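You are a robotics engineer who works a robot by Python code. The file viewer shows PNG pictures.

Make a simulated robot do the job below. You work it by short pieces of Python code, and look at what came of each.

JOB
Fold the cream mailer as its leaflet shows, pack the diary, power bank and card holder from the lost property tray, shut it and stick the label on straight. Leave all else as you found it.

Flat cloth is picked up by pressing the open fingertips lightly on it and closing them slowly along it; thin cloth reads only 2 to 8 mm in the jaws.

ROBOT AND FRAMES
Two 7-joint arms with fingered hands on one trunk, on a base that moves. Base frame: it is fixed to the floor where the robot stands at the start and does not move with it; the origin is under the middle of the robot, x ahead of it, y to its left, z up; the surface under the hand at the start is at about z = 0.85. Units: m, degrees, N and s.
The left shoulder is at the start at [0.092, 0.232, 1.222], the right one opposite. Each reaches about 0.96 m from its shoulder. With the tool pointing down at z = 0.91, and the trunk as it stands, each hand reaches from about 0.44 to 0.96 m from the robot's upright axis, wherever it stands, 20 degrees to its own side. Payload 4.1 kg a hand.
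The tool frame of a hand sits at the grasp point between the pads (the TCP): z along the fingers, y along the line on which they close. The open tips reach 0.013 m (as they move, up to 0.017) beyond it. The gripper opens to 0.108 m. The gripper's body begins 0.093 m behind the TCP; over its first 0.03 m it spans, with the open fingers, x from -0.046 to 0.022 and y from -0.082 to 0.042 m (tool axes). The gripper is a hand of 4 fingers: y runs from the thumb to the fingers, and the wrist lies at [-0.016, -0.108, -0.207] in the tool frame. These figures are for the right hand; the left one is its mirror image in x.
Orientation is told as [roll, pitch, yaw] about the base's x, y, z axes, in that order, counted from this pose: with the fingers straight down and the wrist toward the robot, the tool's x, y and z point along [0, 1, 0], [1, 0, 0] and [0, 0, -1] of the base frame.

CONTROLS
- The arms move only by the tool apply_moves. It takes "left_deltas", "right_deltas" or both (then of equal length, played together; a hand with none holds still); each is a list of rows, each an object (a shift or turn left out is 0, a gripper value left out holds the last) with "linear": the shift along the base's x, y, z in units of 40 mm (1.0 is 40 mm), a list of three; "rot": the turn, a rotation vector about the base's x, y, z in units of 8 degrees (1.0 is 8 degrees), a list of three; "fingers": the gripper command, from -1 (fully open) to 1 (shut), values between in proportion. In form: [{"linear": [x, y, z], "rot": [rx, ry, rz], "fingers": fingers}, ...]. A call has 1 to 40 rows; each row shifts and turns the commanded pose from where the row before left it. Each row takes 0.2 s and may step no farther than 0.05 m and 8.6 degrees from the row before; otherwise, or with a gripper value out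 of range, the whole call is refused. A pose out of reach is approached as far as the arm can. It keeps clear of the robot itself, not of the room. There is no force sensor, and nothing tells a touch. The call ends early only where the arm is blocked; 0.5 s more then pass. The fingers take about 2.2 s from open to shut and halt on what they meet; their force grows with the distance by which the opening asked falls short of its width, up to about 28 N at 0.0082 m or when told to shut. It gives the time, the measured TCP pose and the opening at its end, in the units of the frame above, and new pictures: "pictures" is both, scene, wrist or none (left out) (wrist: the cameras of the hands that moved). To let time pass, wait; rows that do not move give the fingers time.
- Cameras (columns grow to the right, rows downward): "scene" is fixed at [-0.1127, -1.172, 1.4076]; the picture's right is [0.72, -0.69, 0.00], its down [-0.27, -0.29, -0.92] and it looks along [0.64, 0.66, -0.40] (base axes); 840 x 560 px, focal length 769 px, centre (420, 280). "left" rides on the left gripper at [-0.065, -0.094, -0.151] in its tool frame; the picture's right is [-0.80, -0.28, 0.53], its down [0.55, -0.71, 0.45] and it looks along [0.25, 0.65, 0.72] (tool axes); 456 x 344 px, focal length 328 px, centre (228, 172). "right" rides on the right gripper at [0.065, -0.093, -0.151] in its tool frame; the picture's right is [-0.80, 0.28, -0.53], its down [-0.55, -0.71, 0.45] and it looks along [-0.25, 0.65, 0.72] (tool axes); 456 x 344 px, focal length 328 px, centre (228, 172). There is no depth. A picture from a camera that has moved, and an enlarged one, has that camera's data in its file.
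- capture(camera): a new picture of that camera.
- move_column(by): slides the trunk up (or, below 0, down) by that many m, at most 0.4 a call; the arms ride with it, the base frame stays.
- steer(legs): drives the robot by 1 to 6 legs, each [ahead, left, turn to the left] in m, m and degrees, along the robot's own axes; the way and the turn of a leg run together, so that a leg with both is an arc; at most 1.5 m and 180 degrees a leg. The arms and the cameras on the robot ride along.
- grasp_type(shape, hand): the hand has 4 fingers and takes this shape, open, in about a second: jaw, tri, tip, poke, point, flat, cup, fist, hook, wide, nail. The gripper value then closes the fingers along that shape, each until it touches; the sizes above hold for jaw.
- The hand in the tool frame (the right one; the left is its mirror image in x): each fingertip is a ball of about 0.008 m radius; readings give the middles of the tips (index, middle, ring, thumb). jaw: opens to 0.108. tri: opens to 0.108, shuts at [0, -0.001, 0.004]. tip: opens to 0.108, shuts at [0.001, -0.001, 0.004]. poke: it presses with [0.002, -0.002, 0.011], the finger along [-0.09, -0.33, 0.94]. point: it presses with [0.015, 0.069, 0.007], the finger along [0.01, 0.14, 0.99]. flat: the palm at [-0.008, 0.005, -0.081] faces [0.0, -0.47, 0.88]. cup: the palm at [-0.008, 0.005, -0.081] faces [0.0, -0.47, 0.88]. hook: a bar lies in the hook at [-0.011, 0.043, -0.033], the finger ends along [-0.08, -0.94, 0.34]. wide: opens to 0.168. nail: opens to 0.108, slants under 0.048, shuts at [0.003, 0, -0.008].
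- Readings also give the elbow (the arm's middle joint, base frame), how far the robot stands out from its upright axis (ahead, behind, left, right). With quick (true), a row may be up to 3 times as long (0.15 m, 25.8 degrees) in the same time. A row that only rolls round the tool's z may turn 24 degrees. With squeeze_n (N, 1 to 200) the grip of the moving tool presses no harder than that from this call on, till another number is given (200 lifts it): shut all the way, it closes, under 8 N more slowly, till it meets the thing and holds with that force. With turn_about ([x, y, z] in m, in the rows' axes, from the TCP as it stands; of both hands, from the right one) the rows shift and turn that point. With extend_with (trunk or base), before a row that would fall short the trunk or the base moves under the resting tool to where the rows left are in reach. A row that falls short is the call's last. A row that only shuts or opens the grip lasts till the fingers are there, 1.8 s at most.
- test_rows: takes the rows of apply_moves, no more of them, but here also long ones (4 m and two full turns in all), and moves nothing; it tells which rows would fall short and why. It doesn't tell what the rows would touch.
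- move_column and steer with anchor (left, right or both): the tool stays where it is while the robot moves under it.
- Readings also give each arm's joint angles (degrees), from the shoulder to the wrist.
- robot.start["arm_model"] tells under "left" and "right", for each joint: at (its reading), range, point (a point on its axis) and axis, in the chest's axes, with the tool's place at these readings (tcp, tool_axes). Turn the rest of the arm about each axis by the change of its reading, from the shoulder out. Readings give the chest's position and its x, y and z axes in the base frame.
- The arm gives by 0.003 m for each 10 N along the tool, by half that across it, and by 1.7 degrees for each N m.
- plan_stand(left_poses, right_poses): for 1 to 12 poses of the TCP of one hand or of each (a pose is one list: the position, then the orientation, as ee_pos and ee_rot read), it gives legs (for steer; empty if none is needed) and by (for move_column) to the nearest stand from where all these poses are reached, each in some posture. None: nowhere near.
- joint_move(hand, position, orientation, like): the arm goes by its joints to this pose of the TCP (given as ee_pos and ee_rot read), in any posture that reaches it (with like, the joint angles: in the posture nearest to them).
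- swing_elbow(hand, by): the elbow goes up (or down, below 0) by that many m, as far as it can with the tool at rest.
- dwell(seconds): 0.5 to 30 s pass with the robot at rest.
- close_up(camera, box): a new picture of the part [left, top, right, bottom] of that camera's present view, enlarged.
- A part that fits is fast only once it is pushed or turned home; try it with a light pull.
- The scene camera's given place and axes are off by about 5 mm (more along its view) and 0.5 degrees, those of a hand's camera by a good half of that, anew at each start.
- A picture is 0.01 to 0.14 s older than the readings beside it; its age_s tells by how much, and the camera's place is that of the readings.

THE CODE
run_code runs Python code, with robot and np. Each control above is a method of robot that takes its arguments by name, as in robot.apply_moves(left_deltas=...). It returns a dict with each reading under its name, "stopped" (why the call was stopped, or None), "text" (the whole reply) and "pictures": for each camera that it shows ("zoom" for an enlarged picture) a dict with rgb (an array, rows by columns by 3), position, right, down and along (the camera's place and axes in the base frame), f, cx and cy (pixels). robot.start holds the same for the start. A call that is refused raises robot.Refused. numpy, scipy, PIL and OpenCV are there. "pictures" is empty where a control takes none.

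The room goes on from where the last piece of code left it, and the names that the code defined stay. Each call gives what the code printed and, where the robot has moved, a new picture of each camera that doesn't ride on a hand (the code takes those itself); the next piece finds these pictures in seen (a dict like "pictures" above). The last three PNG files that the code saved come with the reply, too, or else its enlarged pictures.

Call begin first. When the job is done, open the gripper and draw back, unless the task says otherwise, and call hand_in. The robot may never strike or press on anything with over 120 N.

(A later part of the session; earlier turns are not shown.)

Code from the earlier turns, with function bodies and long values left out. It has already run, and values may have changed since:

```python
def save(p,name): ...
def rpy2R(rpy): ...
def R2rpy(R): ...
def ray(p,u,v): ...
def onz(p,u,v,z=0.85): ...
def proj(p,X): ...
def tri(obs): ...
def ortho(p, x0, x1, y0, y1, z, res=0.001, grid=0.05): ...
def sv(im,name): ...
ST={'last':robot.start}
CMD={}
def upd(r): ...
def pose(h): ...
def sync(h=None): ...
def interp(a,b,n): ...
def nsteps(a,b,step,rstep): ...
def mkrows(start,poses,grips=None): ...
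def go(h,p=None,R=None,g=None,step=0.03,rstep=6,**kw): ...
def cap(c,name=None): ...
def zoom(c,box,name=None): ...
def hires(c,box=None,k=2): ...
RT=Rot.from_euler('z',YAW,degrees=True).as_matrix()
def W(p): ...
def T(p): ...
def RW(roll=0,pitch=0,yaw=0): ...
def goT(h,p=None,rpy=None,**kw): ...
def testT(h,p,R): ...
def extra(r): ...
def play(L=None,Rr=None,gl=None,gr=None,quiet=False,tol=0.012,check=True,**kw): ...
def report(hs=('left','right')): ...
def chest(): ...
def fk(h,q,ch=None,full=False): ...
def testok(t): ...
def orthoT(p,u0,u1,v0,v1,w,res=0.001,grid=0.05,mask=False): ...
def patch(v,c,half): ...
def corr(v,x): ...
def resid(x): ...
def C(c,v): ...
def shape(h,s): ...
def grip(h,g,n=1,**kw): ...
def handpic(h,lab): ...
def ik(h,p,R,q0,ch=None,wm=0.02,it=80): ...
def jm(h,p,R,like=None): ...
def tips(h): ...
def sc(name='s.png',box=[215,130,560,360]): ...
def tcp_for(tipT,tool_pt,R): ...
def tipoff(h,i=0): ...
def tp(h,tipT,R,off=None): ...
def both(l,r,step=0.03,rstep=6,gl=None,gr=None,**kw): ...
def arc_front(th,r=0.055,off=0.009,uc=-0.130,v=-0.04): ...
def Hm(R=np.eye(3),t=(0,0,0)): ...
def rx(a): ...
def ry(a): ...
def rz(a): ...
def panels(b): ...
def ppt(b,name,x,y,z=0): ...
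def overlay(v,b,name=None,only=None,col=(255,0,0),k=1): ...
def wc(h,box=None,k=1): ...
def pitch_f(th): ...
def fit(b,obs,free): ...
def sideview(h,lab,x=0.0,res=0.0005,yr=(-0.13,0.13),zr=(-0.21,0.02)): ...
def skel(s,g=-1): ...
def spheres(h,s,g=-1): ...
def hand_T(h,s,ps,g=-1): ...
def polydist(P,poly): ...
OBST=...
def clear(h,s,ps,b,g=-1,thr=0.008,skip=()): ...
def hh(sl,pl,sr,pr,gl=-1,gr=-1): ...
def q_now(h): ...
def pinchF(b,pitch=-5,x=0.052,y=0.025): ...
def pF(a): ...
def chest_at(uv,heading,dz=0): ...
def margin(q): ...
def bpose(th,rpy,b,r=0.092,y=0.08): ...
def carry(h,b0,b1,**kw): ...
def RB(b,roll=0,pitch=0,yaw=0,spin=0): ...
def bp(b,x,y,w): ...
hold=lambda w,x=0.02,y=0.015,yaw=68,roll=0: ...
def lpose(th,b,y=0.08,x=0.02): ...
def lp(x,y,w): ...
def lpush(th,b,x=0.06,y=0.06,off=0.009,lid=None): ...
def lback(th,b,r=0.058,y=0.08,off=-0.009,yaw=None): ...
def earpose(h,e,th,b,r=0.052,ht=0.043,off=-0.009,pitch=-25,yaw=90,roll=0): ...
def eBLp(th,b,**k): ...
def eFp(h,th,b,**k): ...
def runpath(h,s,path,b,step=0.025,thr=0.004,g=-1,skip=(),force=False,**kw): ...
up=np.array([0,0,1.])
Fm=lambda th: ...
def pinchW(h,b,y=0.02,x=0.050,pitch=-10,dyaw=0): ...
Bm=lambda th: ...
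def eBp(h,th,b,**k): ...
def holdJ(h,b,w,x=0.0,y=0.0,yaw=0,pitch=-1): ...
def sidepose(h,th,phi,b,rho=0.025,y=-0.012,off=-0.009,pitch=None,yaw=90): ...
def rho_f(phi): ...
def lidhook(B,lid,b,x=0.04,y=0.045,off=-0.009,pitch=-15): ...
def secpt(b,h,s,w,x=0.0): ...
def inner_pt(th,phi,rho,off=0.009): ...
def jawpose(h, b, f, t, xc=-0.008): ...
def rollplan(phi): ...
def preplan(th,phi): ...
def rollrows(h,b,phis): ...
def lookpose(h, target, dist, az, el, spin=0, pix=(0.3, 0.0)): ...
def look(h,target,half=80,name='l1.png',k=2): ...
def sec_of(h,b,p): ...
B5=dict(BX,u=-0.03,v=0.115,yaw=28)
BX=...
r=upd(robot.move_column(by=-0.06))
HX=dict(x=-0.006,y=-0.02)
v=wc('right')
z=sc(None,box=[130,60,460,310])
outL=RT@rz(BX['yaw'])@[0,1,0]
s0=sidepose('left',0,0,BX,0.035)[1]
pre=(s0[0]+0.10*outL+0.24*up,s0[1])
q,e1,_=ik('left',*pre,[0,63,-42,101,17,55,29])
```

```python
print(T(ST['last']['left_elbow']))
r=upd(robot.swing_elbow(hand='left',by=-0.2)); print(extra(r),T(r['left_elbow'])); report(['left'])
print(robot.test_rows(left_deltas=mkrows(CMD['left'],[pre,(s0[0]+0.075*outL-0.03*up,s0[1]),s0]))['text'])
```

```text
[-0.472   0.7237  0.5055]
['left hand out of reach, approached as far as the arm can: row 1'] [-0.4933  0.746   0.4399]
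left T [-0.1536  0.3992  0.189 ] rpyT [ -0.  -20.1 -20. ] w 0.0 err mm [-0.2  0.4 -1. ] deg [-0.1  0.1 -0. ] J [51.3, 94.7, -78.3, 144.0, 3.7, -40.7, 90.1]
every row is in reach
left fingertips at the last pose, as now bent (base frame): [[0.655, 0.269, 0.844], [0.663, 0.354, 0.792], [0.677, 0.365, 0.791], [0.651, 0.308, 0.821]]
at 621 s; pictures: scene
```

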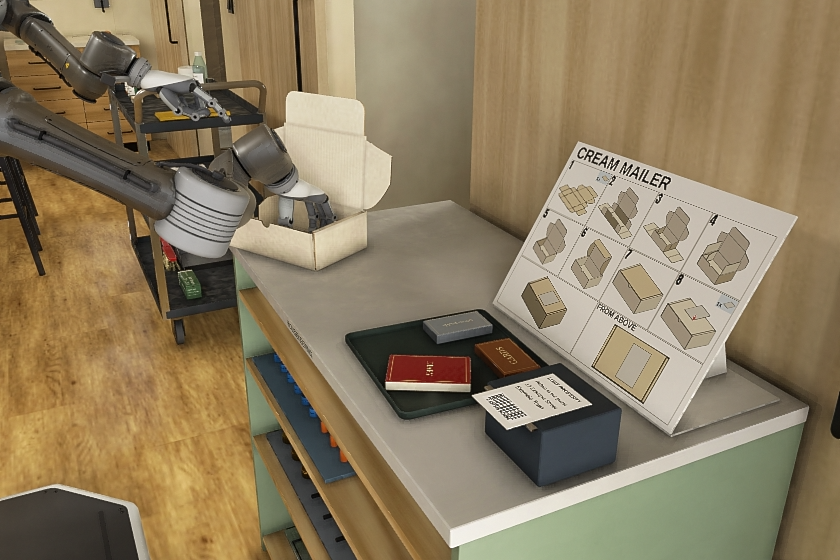

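```python
sync('left'); report()
runpath('left','point',[(s0[0]+0.085*outL+0.14*up,s0[1]),(s0[0]+0.075*outL-0.03*up,s0[1]),(s0[0]-0.025*up,s0[1])],BX)
z=sc(None,box=[130,60,460,310]); overlay(z,BX,'s1.png')
go('left',*s0,step=0.008,quiet=True)
play(L=[sidepose('left',th,np.interp(th,[0,60],[0,5]),BX,np.interp(th,[0,45],[0.035,0.022]))[1] for th in np.arange(4,65,4)])
z=sc(None,box=[170,100,440,300]); overlay(z,dict(BX,sL=64,aL=2.5,bL=2.5),'s0.png',only=['sL','aL','iL','B','F','lid','dL'])
v=wc('left'); overlay(v,dict(BX,sL=64,aL=2.5,bL=2.5),'l0.png',k=1.5,only=['sL','aL','iL','B','F','lid','dL'])
```

```text
left T [-0.1536  0.3992  0.189 ] rpyT [ -0.  -20.1 -20. ] w 0.0 err mm [0. 0. 0.] deg [0. 0. 0.] J [51.3, 94.7, -78.3, 144.0, 3.7, -40.7, 90.1]
right T [-0.0297  0.098   0.0154] rpyT [-0.1 -0.4 28.9] w 0.051 err mm [1.  1.5 5.9] deg [-0.4  0.5 -0.1] J [53.2, 38.2, -69.5, 105.9, 32.6, -62.2, 54.4]
left T [-0.1544  0.339  -0.0937] rpyT [  0.2 -72.1 -61. ] w 0.0 err mm [ 1.9 -0.6  2.2] deg [-0.1 -0.1  0.2] J [4.2, 16.2, -5.2, 53.4, -41.3, 81.5, 51.3]
left T [-0.1295  0.2945  0.0353] rpyT [  0.3 -60.6 -61.4] w 0.1036 err mm [ 1.9 -0.   2.1] deg [-0.1 -0.2 -0.2] J [1.4, 23.5, -8.7, 87.7, -54.1, 54.6, 79.1]
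at 632 s; pictures: scene, s1.png, s0.png, l0.png
```

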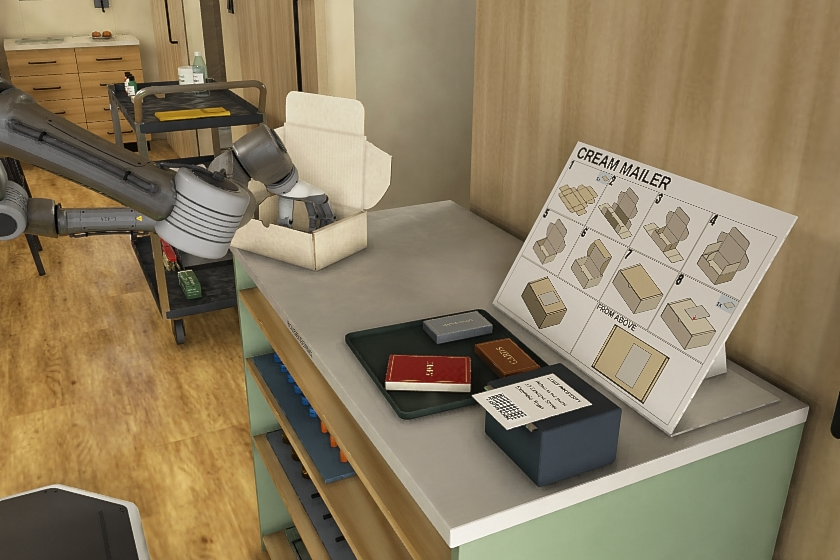

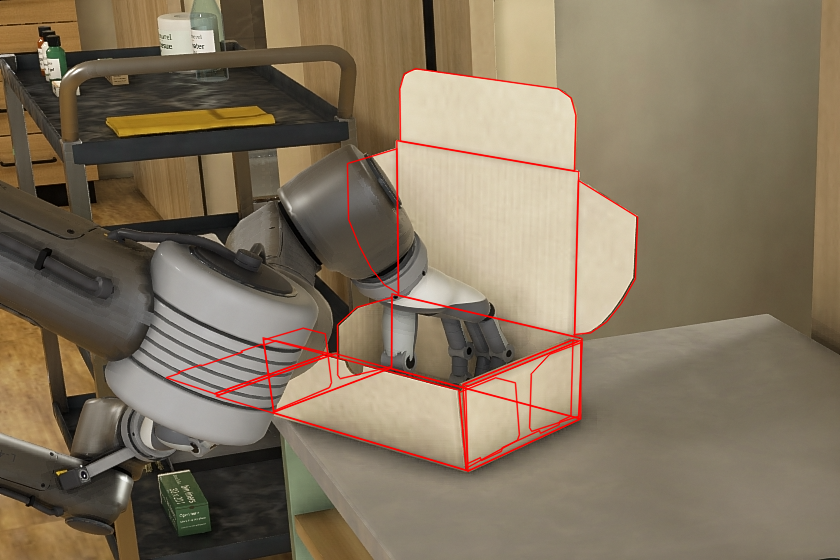

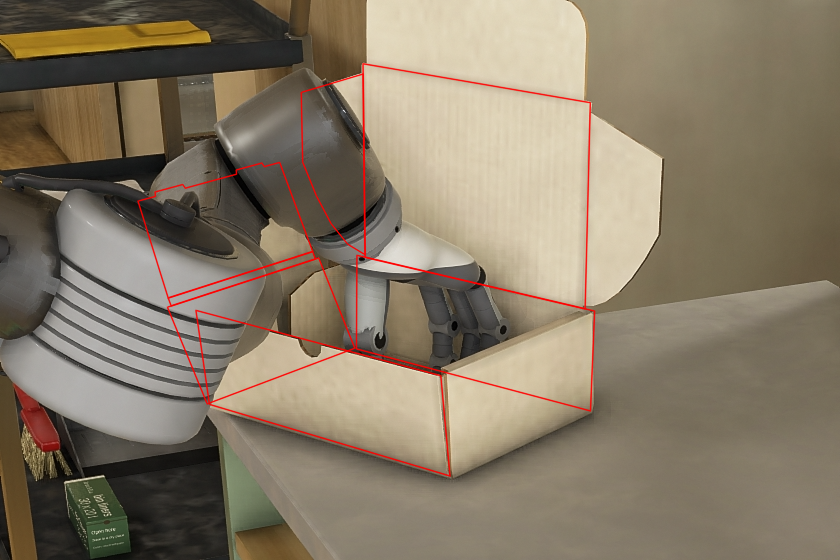

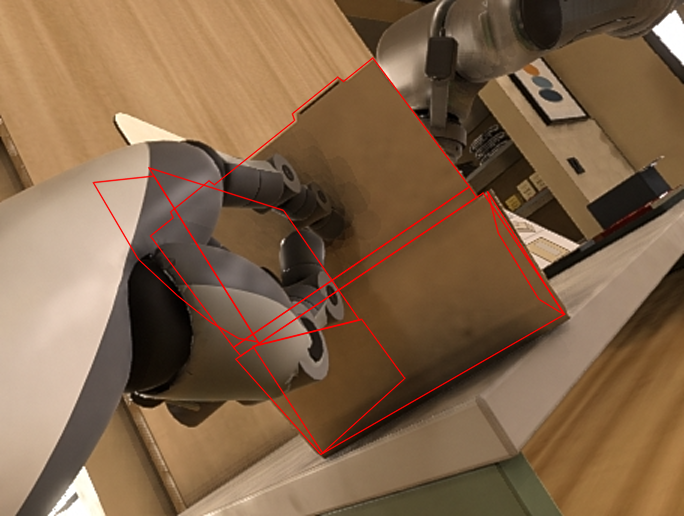

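```python
play(L=[sidepose('left',th,6,BX,0.022)[1] for th in np.arange(66,91,3)])
v=wc('left'); overlay(v,dict(BX,sL=90,aL=3,bL=3),'l0.png',k=1.5,only=['sL','aL','iL','B','F','lid','dL'])
play(L=[sidepose('left',90,phi,BX,rho_f(phi))[1] for phi in np.arange(10,103,4)])
z=sc(None,box=[170,100,440,300]); overlay(z,dict(BX,sL=90,aL=50,bL=50),'s0.png',only=['sL','aL','iL','B','F','lid','dL'])
v=wc('left'); overlay(v,dict(BX,sL=90,aL=50,bL=50),'l1.png',k=1.5,only=['sL','aL','iL','B','F','lid','dL'])
```

```text
left T [-0.1118  0.2607  0.0536] rpyT [  0.3 -53.2 -61.4] w 0.0 err mm [ 1.6 -1.4  1.7] deg [-0.4 -0.4 -0.2] J [6.0, 28.0, -14.5, 92.6, -62.2, 45.2, 90.9]
left T [-0.0925  0.2286  0.0614] rpyT [ -0.  -18.5 -61. ] w 0.1037 err mm [ 2.9 -1.2  2.4] deg [-0.4 -0.2 -0. ] J [32.0, 46.9, -35.7, 99.7, -100.0, 45.4, 151.3]
at 639 s; pictures: scene, l0.png, s0.png, l1.png
```

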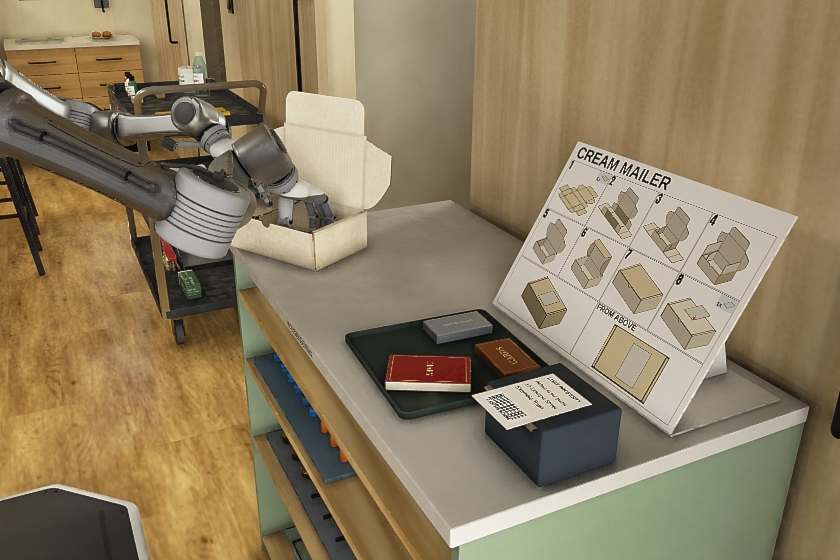

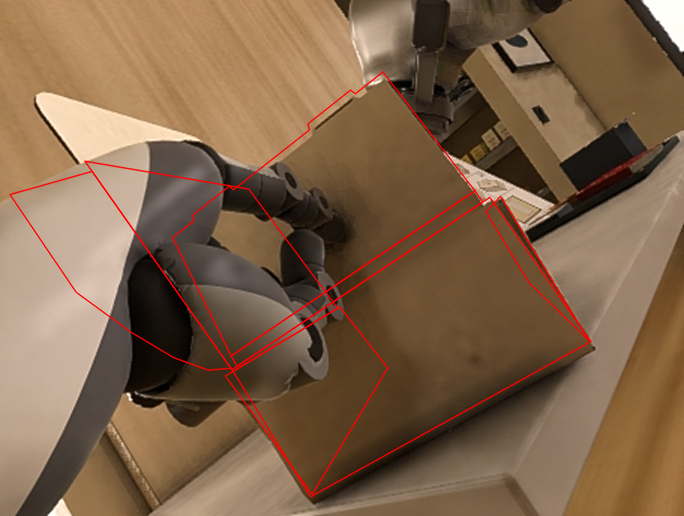

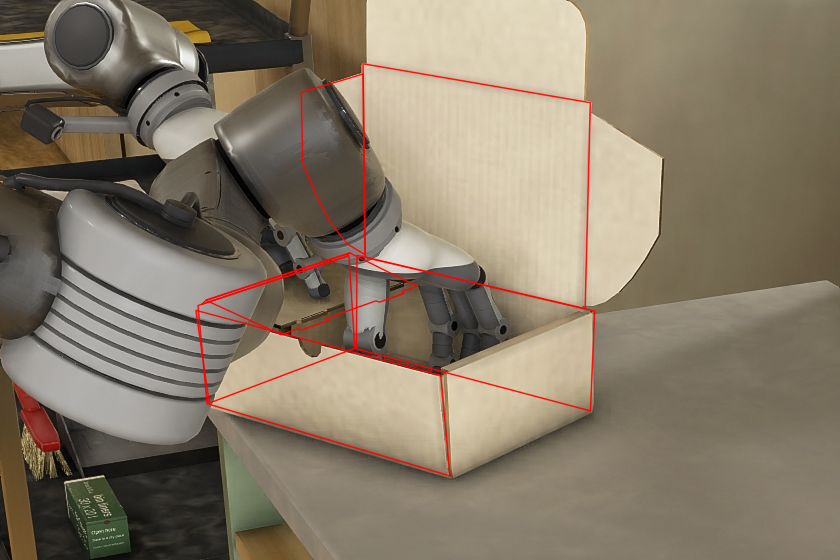

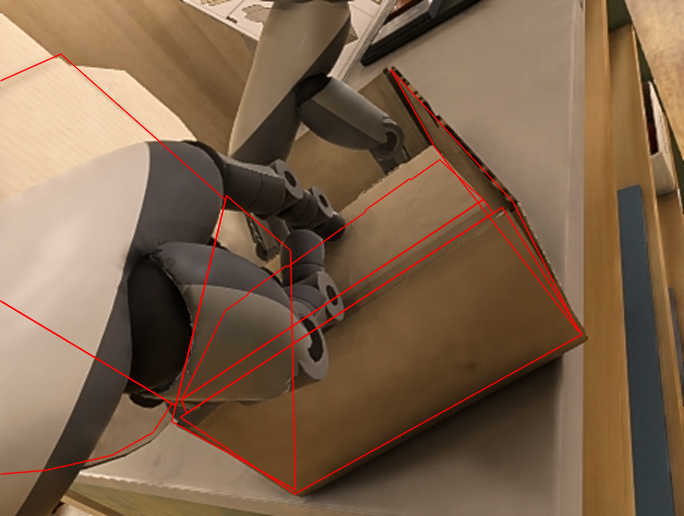

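```python
robot.dwell(seconds=7)
play(L=[sidepose('left',90,phi,BX,rho_f(phi))[1] for phi in np.arange(96,60,-6)]+[sidepose('left',th,phi,BX,0.045)[1] for th,phi in [(86,58),(80,52),(73,48),(66,44),(60,40)]])
go('left',CMD['left'][0]+0.08*outL+0.06*up,quiet=True)
Bq=dict(BX,sL=70,aL=25,bL=42)
ps,g=jawpose('left',BX,*preplan(62,55))
pre=(ps[0]+0.14*outL+0.15*up,RB(BX,0,-5,-90))
go('left',*pre)
shape('left','jaw'); grip('left',g,3)
q,e1,_=ik('left',*pre,[45,70,-45,110,80,-45,-10]); print(q,e1)
try: jm('left',T(pre[0]),pre[1],q)
except robot.Refused as e: print(e)
q=q_now('left')
for phi in (80,110,150,178):
    x,gg=jawpose('left',BX,*(preplan(90,phi) if phi<90 else rollplan(phi))); q,e1,_=ik('left',*x,q); print(np.round(q),hh('jaw',x,'jaw',CMD['right'],gl=gg,gr=0.05))
```

```text
left T [-0.1275  0.292   0.068 ] rpyT [  0.3 -51.2 -61. ] w 0.1037 err mm [ 2.4 -0.1  1.8] deg [-0.1 -0.3  0.2] J [3.7, 33.1, -13.3, 96.7, -61.3, 44.9, 94.2]
left T [-0.1907  0.3843  0.2569] rpyT [  0.1  -5.3 -60.9] w 0.1037 err mm [1.8 0.3 1.4] deg [-0.2 -0.2  0.1] J [37.0, 81.7, -24.0, 116.3, -73.6, 61.7, 158.0]
[ 40.9431  88.6651 -27.2056 138.6054 100.1729 -53.6118   0.7408] 2.0496054113249897e-05
[]
left T [-0.1935  0.3834  0.255 ] rpyT [  0.   -5.2 -61. ] w 0.0539 err mm [-1.1 -0.7 -0.5] deg [-0.2 -0.1 -0. ] J [39.0, 89.3, -26.3, 139.3, 99.9, -52.5, 0.2]
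[ 31.  49. -47. 121.  52. -31.   4.] ('mid2', 'palm', 52)
[ 36.  47. -51. 119.  52. -42.   8.] ('mid1', 'palm', 42)
[ 47.  46. -58. 117.  55. -56.  14.] ('mid1', 'idx0', 41)
[ 51.  47. -63. 116.  58. -59.  15.] ('mid1', 'idx0', 54)
at 660 s; pictures: scene
```

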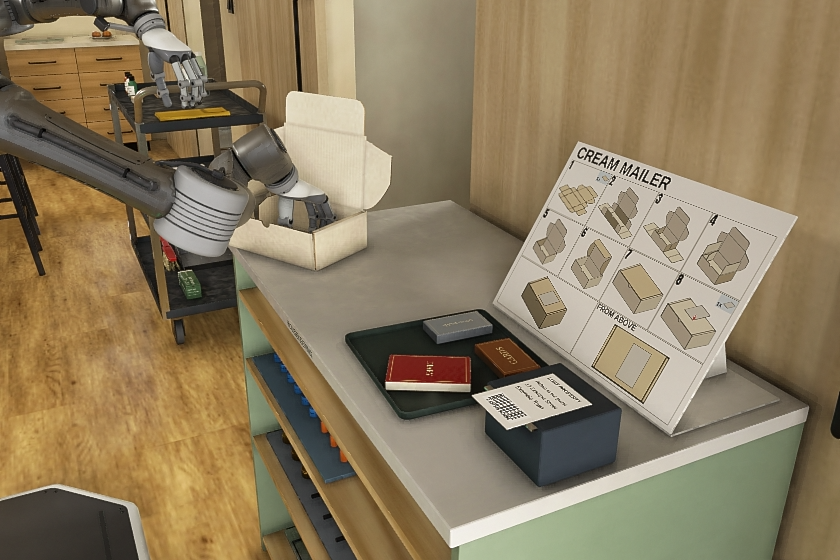

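```python
runpath('left','jaw',[(ps[0]+0.04*outL+0.01*up,ps[1]),ps],Bq,g=g,thr=0.002)
v=wc('left'); overlay(v,Bq,'l0.png',k=1.5,only=['sL','aL','iL','B','F'])
play(L=[jawpose('left',BX,*preplan(th,phi))[0] for th,phi in zip(np.linspace(64,90,12),np.linspace(58,82,12))]+[jawpose('left',BX,*rollplan(90))[0]]*2)
P,G=rollrows('left',BX,[103,113,122,130,137,144,150,156,162,167])
play(L=P,gl=G,squeeze_n=15)
print(ST['last']['left_fingertips'],[sec_of('left',BX,p) for p in tips('left')])
v=wc('right'); save(v,'r.png')
v=wc('left'); overlay(v,dict(BX,sL=90,aL=85,bL=80),'l1.png',k=1.5,only=['sL','aL','B','F'])
```

```text
left T [-0.1231  0.2614  0.1052] rpyT [ -0.3 -29.9 -60.8] w 0.0539 err mm [ 1.4 -0.2 -0.3] deg [-0.1  0.2  0. ] J [23.1, 58.1, -38.5, 129.0, 61.7, -30.9, -1.7]
left T [-0.0897  0.1982  0.0765] rpyT [ -0.2 -29.9 -60.8] w 0.0549 err mm [-0.4  0.2  1.1] deg [-0.1  0.1  0.1] J [27.7, 45.8, -43.2, 120.6, 53.4, -34.2, 0.0]
left T [-0.0942  0.2088  0.0447] rpyT [  0.1   1.7 -60.9] w 0.022 err mm [0.7 0.6 3.1] deg [-0.1 -0.2  0.1] J [44.2, 43.3, -53.3, 116.6, 55.5, -64.8, 11.1]
[[-0.0085, 0.016, 0.004], [0.0091, 0.0158, 0.0025], [0.0275, 0.0159, -0.0002], [0.0004, -0.0159, 0.0015]] [array([ 0.0234,  0.0402, -0.0156]), array([0.0232, 0.0417, 0.002 ]), array([0.0234, 0.0445, 0.0204]), array([-0.0084,  0.0437, -0.0067])]
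at 672 s; pictures: scene, l0.png, r.png, l1.png
```

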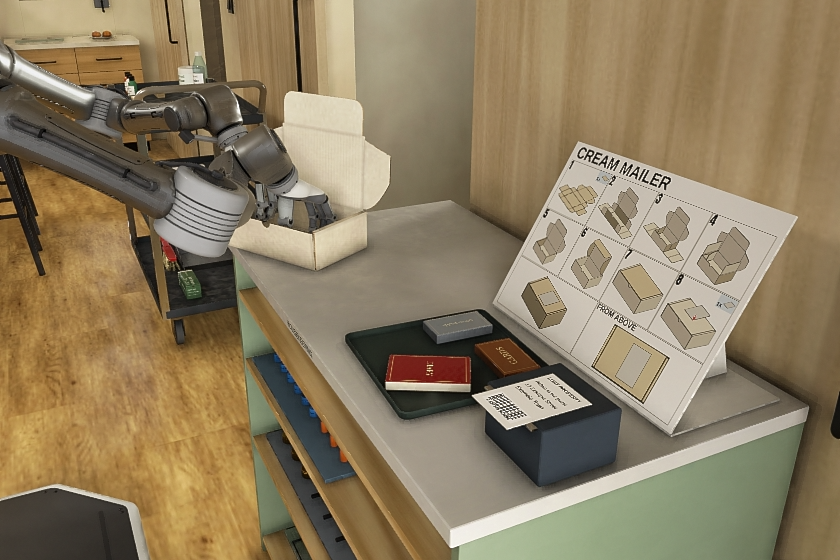

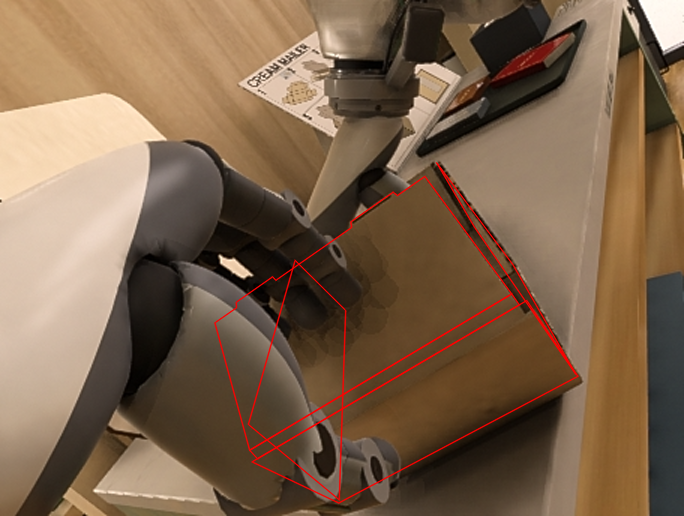

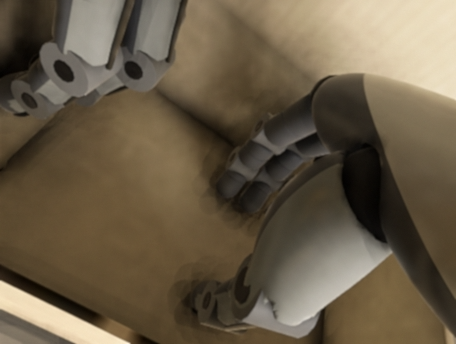

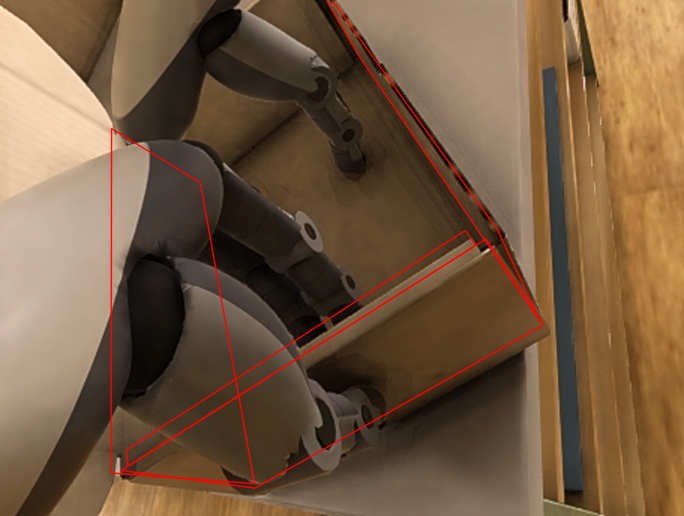

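```python
grip('left',0.5,2)
ps,g=jawpose('left',BX,[0.034,0.021],[-0.012,0.021])
go('left',*ps,step=0.005)
P=[];G=[];prev=CMD['left']
for sf in (0.028,0.024,0.020,0.016):
    ps,g=jawpose('left',BX,[sf,0.021],[-0.009,0.021]); P+=interp(prev,ps,3);G+=[g]*3;prev=ps
play(L=P,gl=G,squeeze_n=28); print(ST['last']['left_fingertips'])
grip('left',1,3); print(ST['last']['left_fingertips'],ST['last']['left_width']); report(['left'])
robot.dwell(seconds=4)
grip('left',0.4,2)
go('left',CMD['left'][0]+0.10*up,step=0.02,quiet=True)
go('left',CMD['left'][0]+0.08*outL+0.05*up,quiet=True)
go('right',*holdJ('right',BX,0.12,**HX),step=0.015,quiet=True)
BX.update(sL=89,aL=90,bL=90,eFL=90,eBL=90)
ps=lookpose('right',secpt(BX,'left',0.015,0.02),0.36,92,45,20); q,e1,e2=ik('right',*ps,q_now('right'))
print(T(ps[0]),R2rpy(RT.T@ps[1]),clear('right','jaw',ps,BX,g=0.05,thr=0.02),hh('jaw',CMD['left'],'jaw',ps),np.round(q),round(e1,3))
runpath('right','jaw',[ps],BX,g=0.05,thr=0.008)
look('right',secpt(BX,'left',0.015,0.03),half=90);
```

```text
left T [-0.0931  0.2038  0.0271] rpyT [ -0.1   0.  -60.8] w 0.026 err mm [ 0.2 -1.5  2.6] deg [-0.   0.1  0.2] J [42.2, 42.4, -53.8, 115.1, 53.6, -61.9, 9.8]
left T [-0.0966  0.2124  0.0243] rpyT [ -0.1   0.1 -60.8] w 0.0103 err mm [ 0.3  0.6 -0.2] deg [0.  0.1 0.2] J [41.5, 43.5, -53.6, 115.9, 53.8, -61.7, 9.5]
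[[-0.0085, 0.0103, 0.0034], [0.0102, 0.0112, 0.0028], [0.0269, 0.012, -0.0008], [-0.0005, -0.0099, 0.0013]]
[[-0.0071, 0.0089, 0.0027], [0.0107, 0.0099, 0.0036], [0.0282, 0.0111, -0.0007], [-0.0005, -0.0099, 0.0013]] 0.0096
left T [-0.0969  0.2122  0.0241] rpyT [  0.    0.2 -61.1] w 0.0096 err mm [ 0.   0.4 -0.4] deg [ 0.2  0.1 -0.1] J [41.5, 43.5, -53.6, 115.9, 53.9, -61.6, 9.3]
[-0.021   0.0614  0.1311] [ 14.5905 -10.2137  75.356 ] {} ('mid2', 'idxT', 120) [ 58.  43. -46.  89. 104. -65. -27.] 0.0
right T [-0.0197  0.0628  0.1301] rpyT [ 14.3 -10.1  75.3] w 0.0511 err mm [ 1.2  1.3 -1. ] deg [-0.2 -0.2 -0.1] J [61.8, 45.7, -52.7, 90.3, 108.2, -60.4, -27.3]
at 693 s; pictures: scene, l1.png
```

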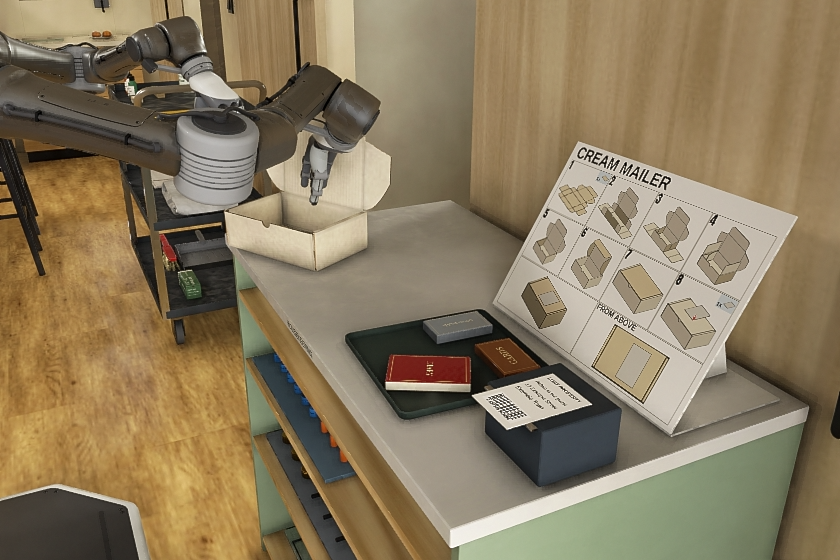

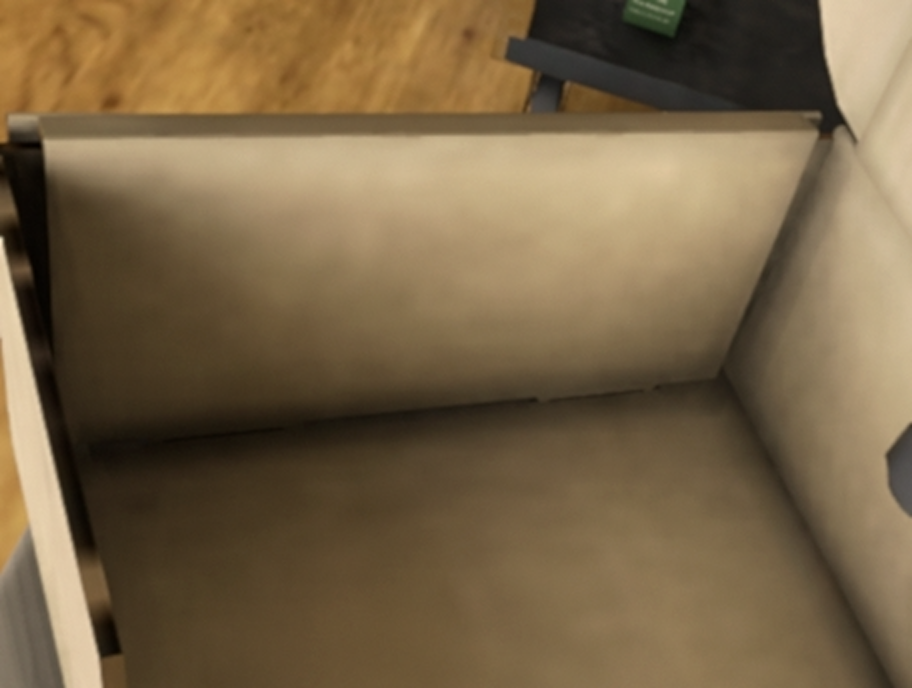

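```python
goT('left',[-0.15,0.42,0.25],[0,-10,-40],quiet=True)
pp=pinchW('right',BX,y=0.022,dyaw=8)
runpath('right','jaw',[(pp[0]+0.09*up,pp[1])],BX,g=0.05,thr=0.008)
grip('right',0.4,2)
go('right',*pp,step=0.015)
grip('right',1,2,squeeze_n=18)
B6=dict(BX,u=-0.02,v=0.0,yaw=0)
carry('right',BX,B6,step=0.006,rstep=2)
grip('right',0.4,2)
go('right',CMD['right'][0]+0.08*up,step=0.02,quiet=True)
goT('right',[-0.15,-0.15,0.25],[0,0,0],quiet=True)
r=upd(robot.steer(legs=[[0.0,-0.28,0]])); sync(); print(T([*r['robot x, y, heading'][:2],0.85]),r['robot x, y, heading'][2]); report()
z=sc(None,box=[190,70,550,330]); overlay(z,B6,'s1.png')
```

```text
right T [-0.0916  0.0602  0.1445] rpyT [  0.2 -10.1  36.8] w 0.0511 err mm [ 1.6  0.7 -0.9] deg [ 0.2  0.  -0.2] J [51.4, 53.0, -59.4, 130.8, 35.6, -64.2, 52.4]
right T [-0.0924  0.061   0.0542] rpyT [ 0.2 -9.9 37. ] w 0.0313 err mm [ 0.8  1.5 -1.2] deg [0.1 0.2 0. ] J [42.2, 48.7, -62.9, 124.0, 24.8, -57.7, 49.8]
right T [-0.0968 -0.0207  0.0544] rpyT [  0.  -10.2   7.7] w 0.0 err mm [ 2.   1.4 -1. ] deg [ 0.  -0.2 -0.3] J [33.8, 49.1, -58.1, 128.7, 9.8, -78.0, 70.6]
[-0.6735 -0.1397  0.    ] -17.4
left T [-0.1513  0.142   0.2482] rpyT [ -0.1 -10.1 -40. ] w 0.0327 err mm [0. 0. 0.] deg [0. 0. 0.] J [24.0, 85.1, -14.4, 138.8, 78.2, -53.3, 22.0]
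right T [-0.1505 -0.4256  0.2503] rpyT [-0.2  0.  -0. ] w 0.0299 err mm [0. 0. 0.] deg [0. 0. 0.] J [42.2, 74.7, -29.1, 143.9, 59.0, -91.4, 70.3]
at 713 s; pictures: scene, s1.png
```

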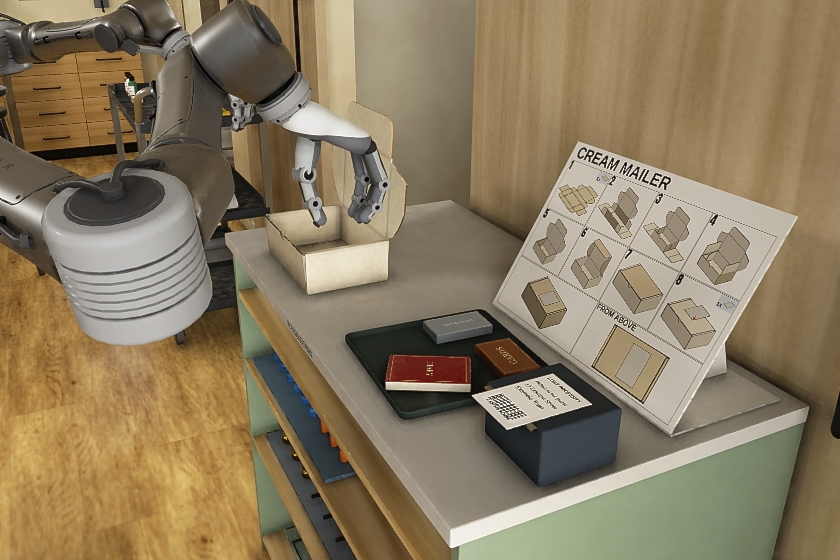

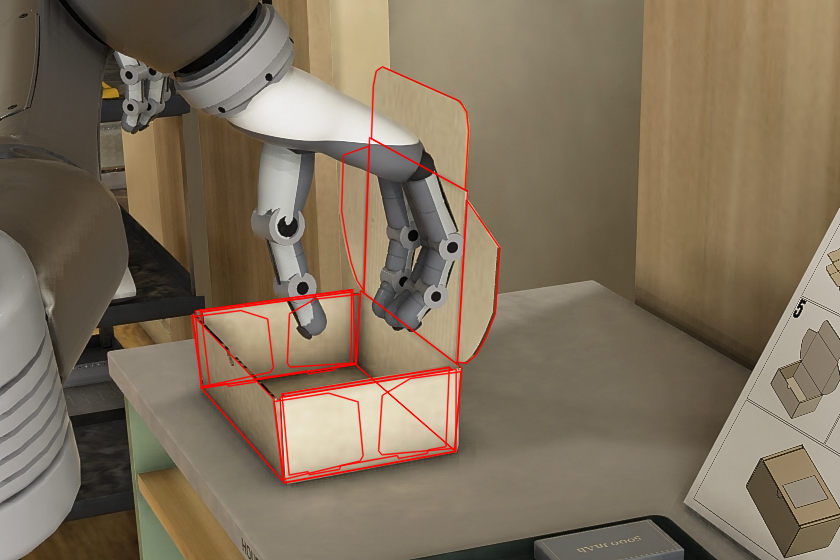

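```python
BX=dict(B6)
r=upd(robot.move_column(by=0.10)); sync()
shape('right','jaw')
ps=lookpose('right',[0.03,-0.42,0.02],0.40,0,62,0,pix=(0.28,0.0)); print(T(ps[0]),R2rpy(RT.T@ps[1]),clear('right','jaw',ps,BX,thr=0.03))
go('right',*ps); robot.dwell(seconds=0.5)
VT=wc('right',[0,20,290,330],3); save(VT,'r.png')
goT('right',[-0.1,-0.25,0.33],[0,0,0],quiet=True)
ZT=C('scene',zoom('scene',[340,290,570,440],'s1.png'))
```

```text
[-0.0786 -0.4805  0.2127] [1.302  5.3446 0.7348] {}
right T [-0.0806 -0.4814  0.2123] rpyT [1.2 5.4 0.8] w 0.106 err mm [-2.  -0.9 -0.4] deg [-0.1  0.1  0.1] J [32.2, 68.0, -36.3, 123.8, 49.0, -76.0, 55.6]
at 721 s; pictures: scene, r.png, s1.png
```

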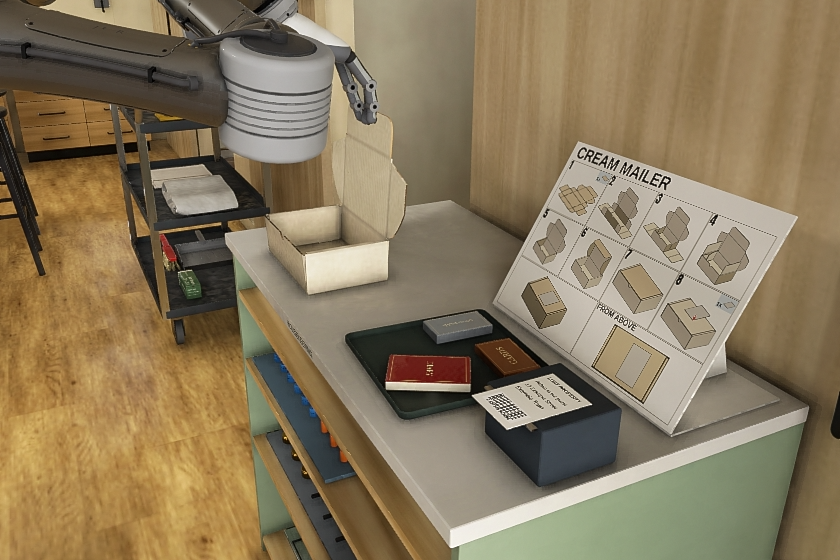

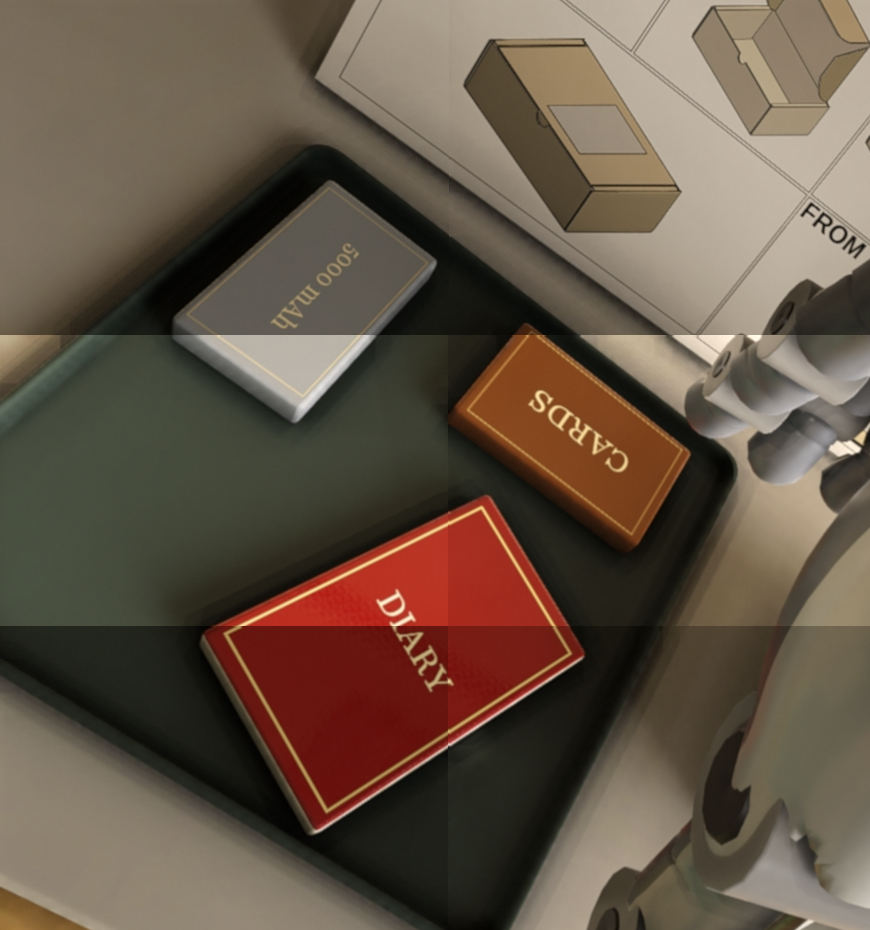

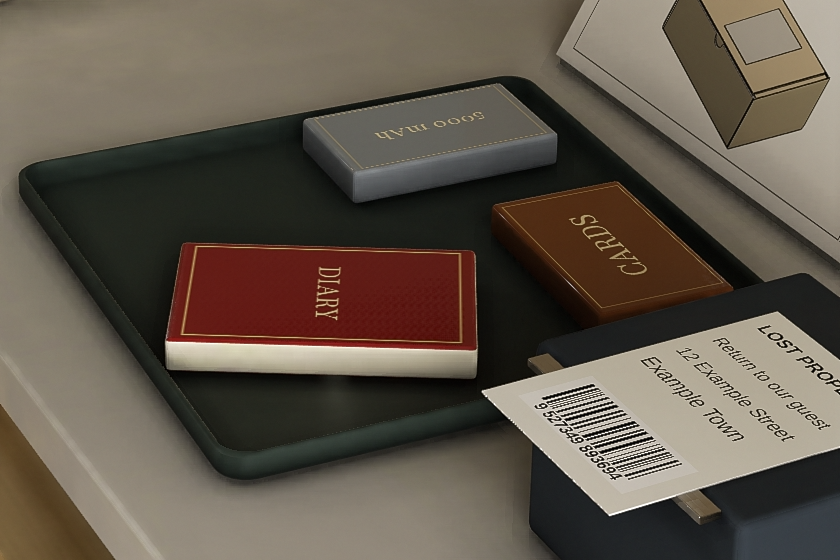

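```python
IT={}
for n,a,b_,outer,bot in [('diary',[(225,633),(484,505),(571,654),(326,811)],[(194,246),(460,254),(461,342),(181,335)],[(201,637),(487,494),(585,656),(313,833)],(167,370)),
  ('bank',[(187,316),(332,188),(428,264),(297,396)],[(317,121),(498,87),(546,134),(360,168)],[(173,320),(331,180),(437,264),(297,405)],(355,202)),
  ('cards',[(468,412),(533,333),(684,457),(629,532)],[(507,206),(611,184),(724,291),(603,308)],[(453,412),(528,323),(691,453),(632,543)],None)]:
    X=[tri([(VT,*p),(ZT,*q_)]) for p,q_ in zip(a,b_)]; P=T(np.array([x[0] for x in X])); h_=P[:,2].mean()
    O=T(np.array([onz(VT,*p,0.85+h_) for p in outer]))
    e1=(P[1]-P[0]+P[2]-P[3])/2;e2=(P[3]-P[0]+P[2]-P[1])/2
    o1=(O[1]-O[0]+O[2]-O[3])/2;o2=(O[3]-O[0]+O[2]-O[1])/2
    IT[n]=dict(c=P.mean(0),a=np.degrees(np.arctan2(e1[1],e1[0])),d1=np.linalg.norm(o1),d2=np.linalg.norm(o2))
    print(n,IT[n],'ang2',np.degrees(np.arctan2(e2[1],e2[0])),P[:,2],np.round([x[1] for x in X],1).ravel())
    if bot:
        o,d=ray(ZT,*bot); t=((W(O[3])-o)[:2]@d[:2])/(d[:2]@d[:2]); print('  bottom w',T(o+t*d))
im=orthoT(VT,-0.13,0.2,-0.58,-0.26,0.023,res=0.0004); sv(im,'o.png')
print(T(tri([(VT,316,77),(ZT,556,56)])[0]), T(tri([(VT,318,148),(ZT,515,78)])[0]))
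```

```text
diary {'c': array([-0.0375, -0.4622,  0.0196]), 'a': np.float64(-29.47539789291283), 'd1': np.float64(0.114117787210454), 'd2': np.float64(0.07331646818696266)} ang2 -119.49085330626424 [0.0196 0.0198 0.02   0.0189] [2.8 2.2 1.8 1.8 3.7 3.8 4.2 3.2]
  bottom w [-0.1036 -0.467   0.0062]
bank {'c': array([ 0.0662, -0.3583,  0.0203]), 'a': np.float64(-4.302577617062751), 'd1': np.float64(0.09323986140083029), 'd2': np.float64(0.052765856812235876)} ang2 -95.24319877560637 [0.0198 0.0205 0.0209 0.0202] [5.2 4.3 3.8 3.7 3.  3.  4.5 4. ]
  bottom w [ 0.0193 -0.382   0.0074]
cards {'c': array([ 0.0793, -0.4786,  0.02  ]), 'a': np.float64(-7.16206908839938), 'd1': np.float64(0.05838662304963149), 'd2': np.float64(0.09197103617516202)} ang2 -93.7817590955211 [0.0202 0.0224 0.0184 0.0189] [6.4 6.4 1.3 1.4 2.8 3.4 3.7 4.1]
[ 0.1674 -0.2967  0.0077] [ 0.1305 -0.3203  0.0136]
at 721 s; pictures: o.png
```

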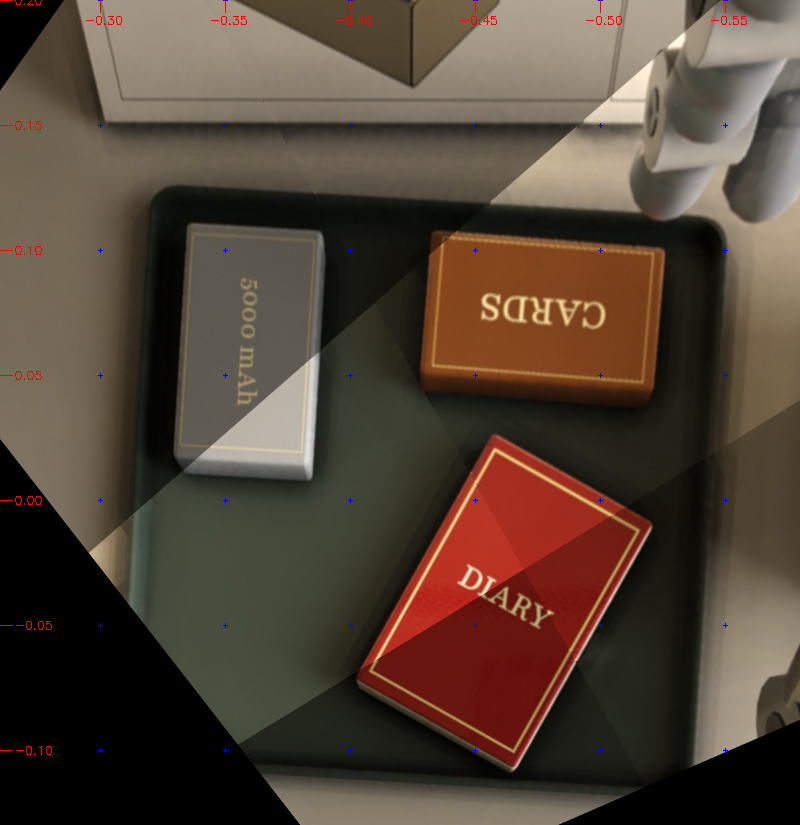

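```python
OBST['tray']=([-0.115,-0.55,0],[0.13,-0.31,0.005]); OBST['disp']=([-0.03,-0.73,0],[0.10,-0.60,0.09])
def gopen(o): return float(1-2*o/0.1077)
def itempose(c,yaw,w,pitch=-1): return tp('right',[c[0],c[1],w],RW(0,pitch,yaw),[-0.003,0,0.0035])
c=IT['diary']['c']; yaw=IT['diary']['a']+90
go('right',*itempose(c,yaw,0.16),g=gopen(0.092),step=0.04)
go('right',*itempose(c,yaw,0.045),step=0.02); print(T(ST['last']['right_elbow']))
v=wc('right'); save(v,'r0.png')
go('right',*itempose(c,yaw,0.0145),step=0.008); print(tips('right'))
v=wc('right'); save(v,'r.png')
z=sc('s1.png',box=[320,260,560,420])
```

```text
right T [-0.0404 -0.4619  0.1635] rpyT [ 0.1 -1.2 60.3] w 0.0918 err mm [-0.3 -1.1  0. ] deg [ 0.2 -0.  -0.2] J [46.2, 70.3, -52.0, 102.8, 95.8, -49.4, -27.2]
right T [-0.0417 -0.4627  0.0477] rpyT [ 0.  -1.1 60.8] w 0.0918 err mm [-1.6 -1.9 -0.8] deg [ 0.1 -0.   0.3] J [40.4, 62.1, -56.0, 93.5, 92.1, -42.7, -35.3]
[-0.3927 -0.6817  0.3637]
right T [-0.0424 -0.4607  0.0179] rpyT [-0.1 -1.1 60.8] w 0.0918 err mm [-2.3  0.1 -0.1] deg [ 0.  -0.1  0.3] J [39.0, 59.5, -56.4, 90.1, 91.7, -41.5, -38.0]
[[-0.0239 -0.4102  0.0151]
 [-0.0077 -0.4184  0.0145]
 [ 0.0084 -0.4263  0.0193]
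 [-0.0641 -0.51    0.0138]]
at 726 s; pictures: scene, r0.png, r.png, s1.png
```

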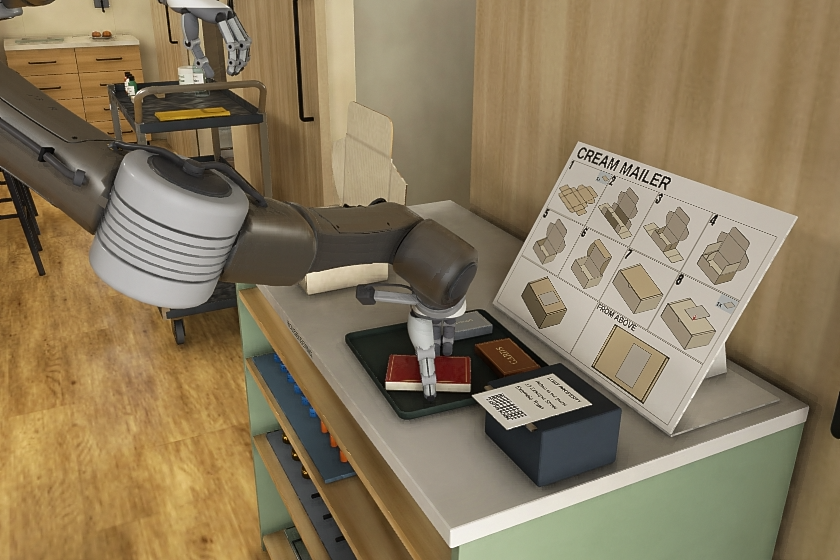

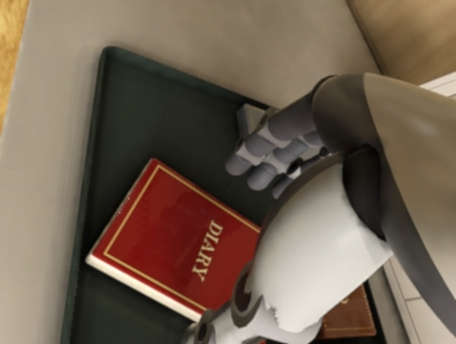

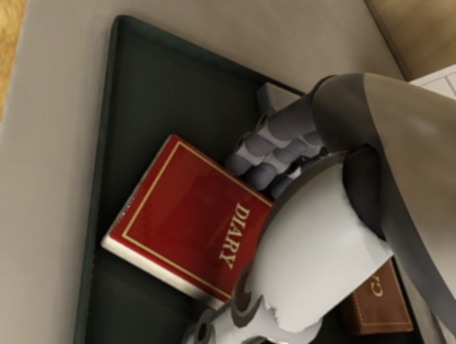

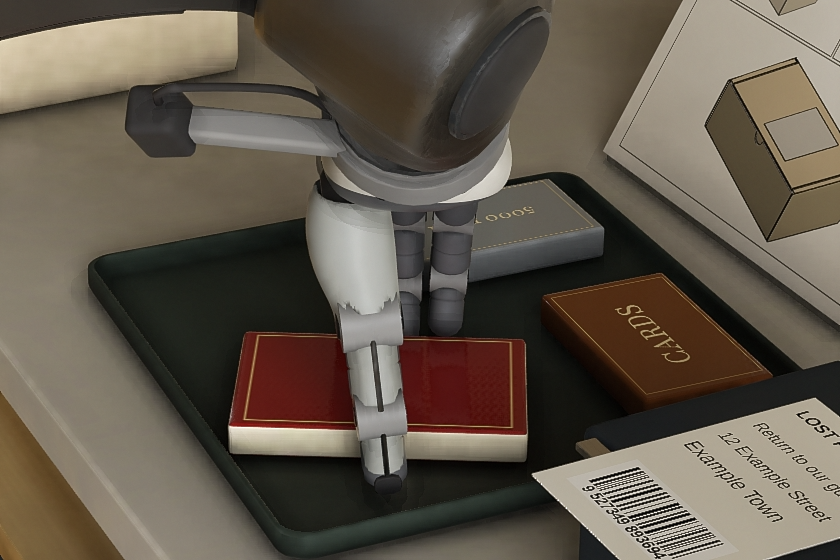

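```python
go('right',*itempose(c,yaw,0.013),step=0.008)
grip('right',1,2,squeeze_n=12); print(ST['last']['right_width'],ST['last']['right_fingertips'])
go('right',*itempose(c,yaw,0.06),step=0.008); print(ST['last']['right_width'],ST['last']['right_fingertips'])
z=sc('s1.png',box=[320,230,560,420]); v=wc('right'); save(v,'r.png')
```

```text
right T [-0.0423 -0.4614  0.0172] rpyT [-0.1 -1.1 60.8] w 0.0918 err mm [-2.2 -0.6  0.7] deg [ 0.  -0.1  0.3] J [39.0, 59.3, -56.4, 90.0, 91.6, -41.4, -38.0]
0.0698 [[0.0088, 0.0421, 0.0041], [-0.0101, 0.043, 0.0038], [-0.0273, 0.0434, 0.0006], [-0.0046, -0.0439, 0.0026]]
right T [-0.0413 -0.461   0.0623] rpyT [-0.1 -1.1 60.7] w 0.0698 err mm [-1.2 -0.2 -1.2] deg [ 0.  -0.1  0.2] J [41.4, 63.4, -56.2, 95.0, 92.4, -43.1, -33.9]
0.0698 [[0.0078, 0.0422, 0.0033], [-0.0101, 0.043, 0.0038], [-0.0273, 0.0434, 0.0006], [-0.0046, -0.0439, 0.0026]]
at 730 s; pictures: scene, s1.png, r.png
```

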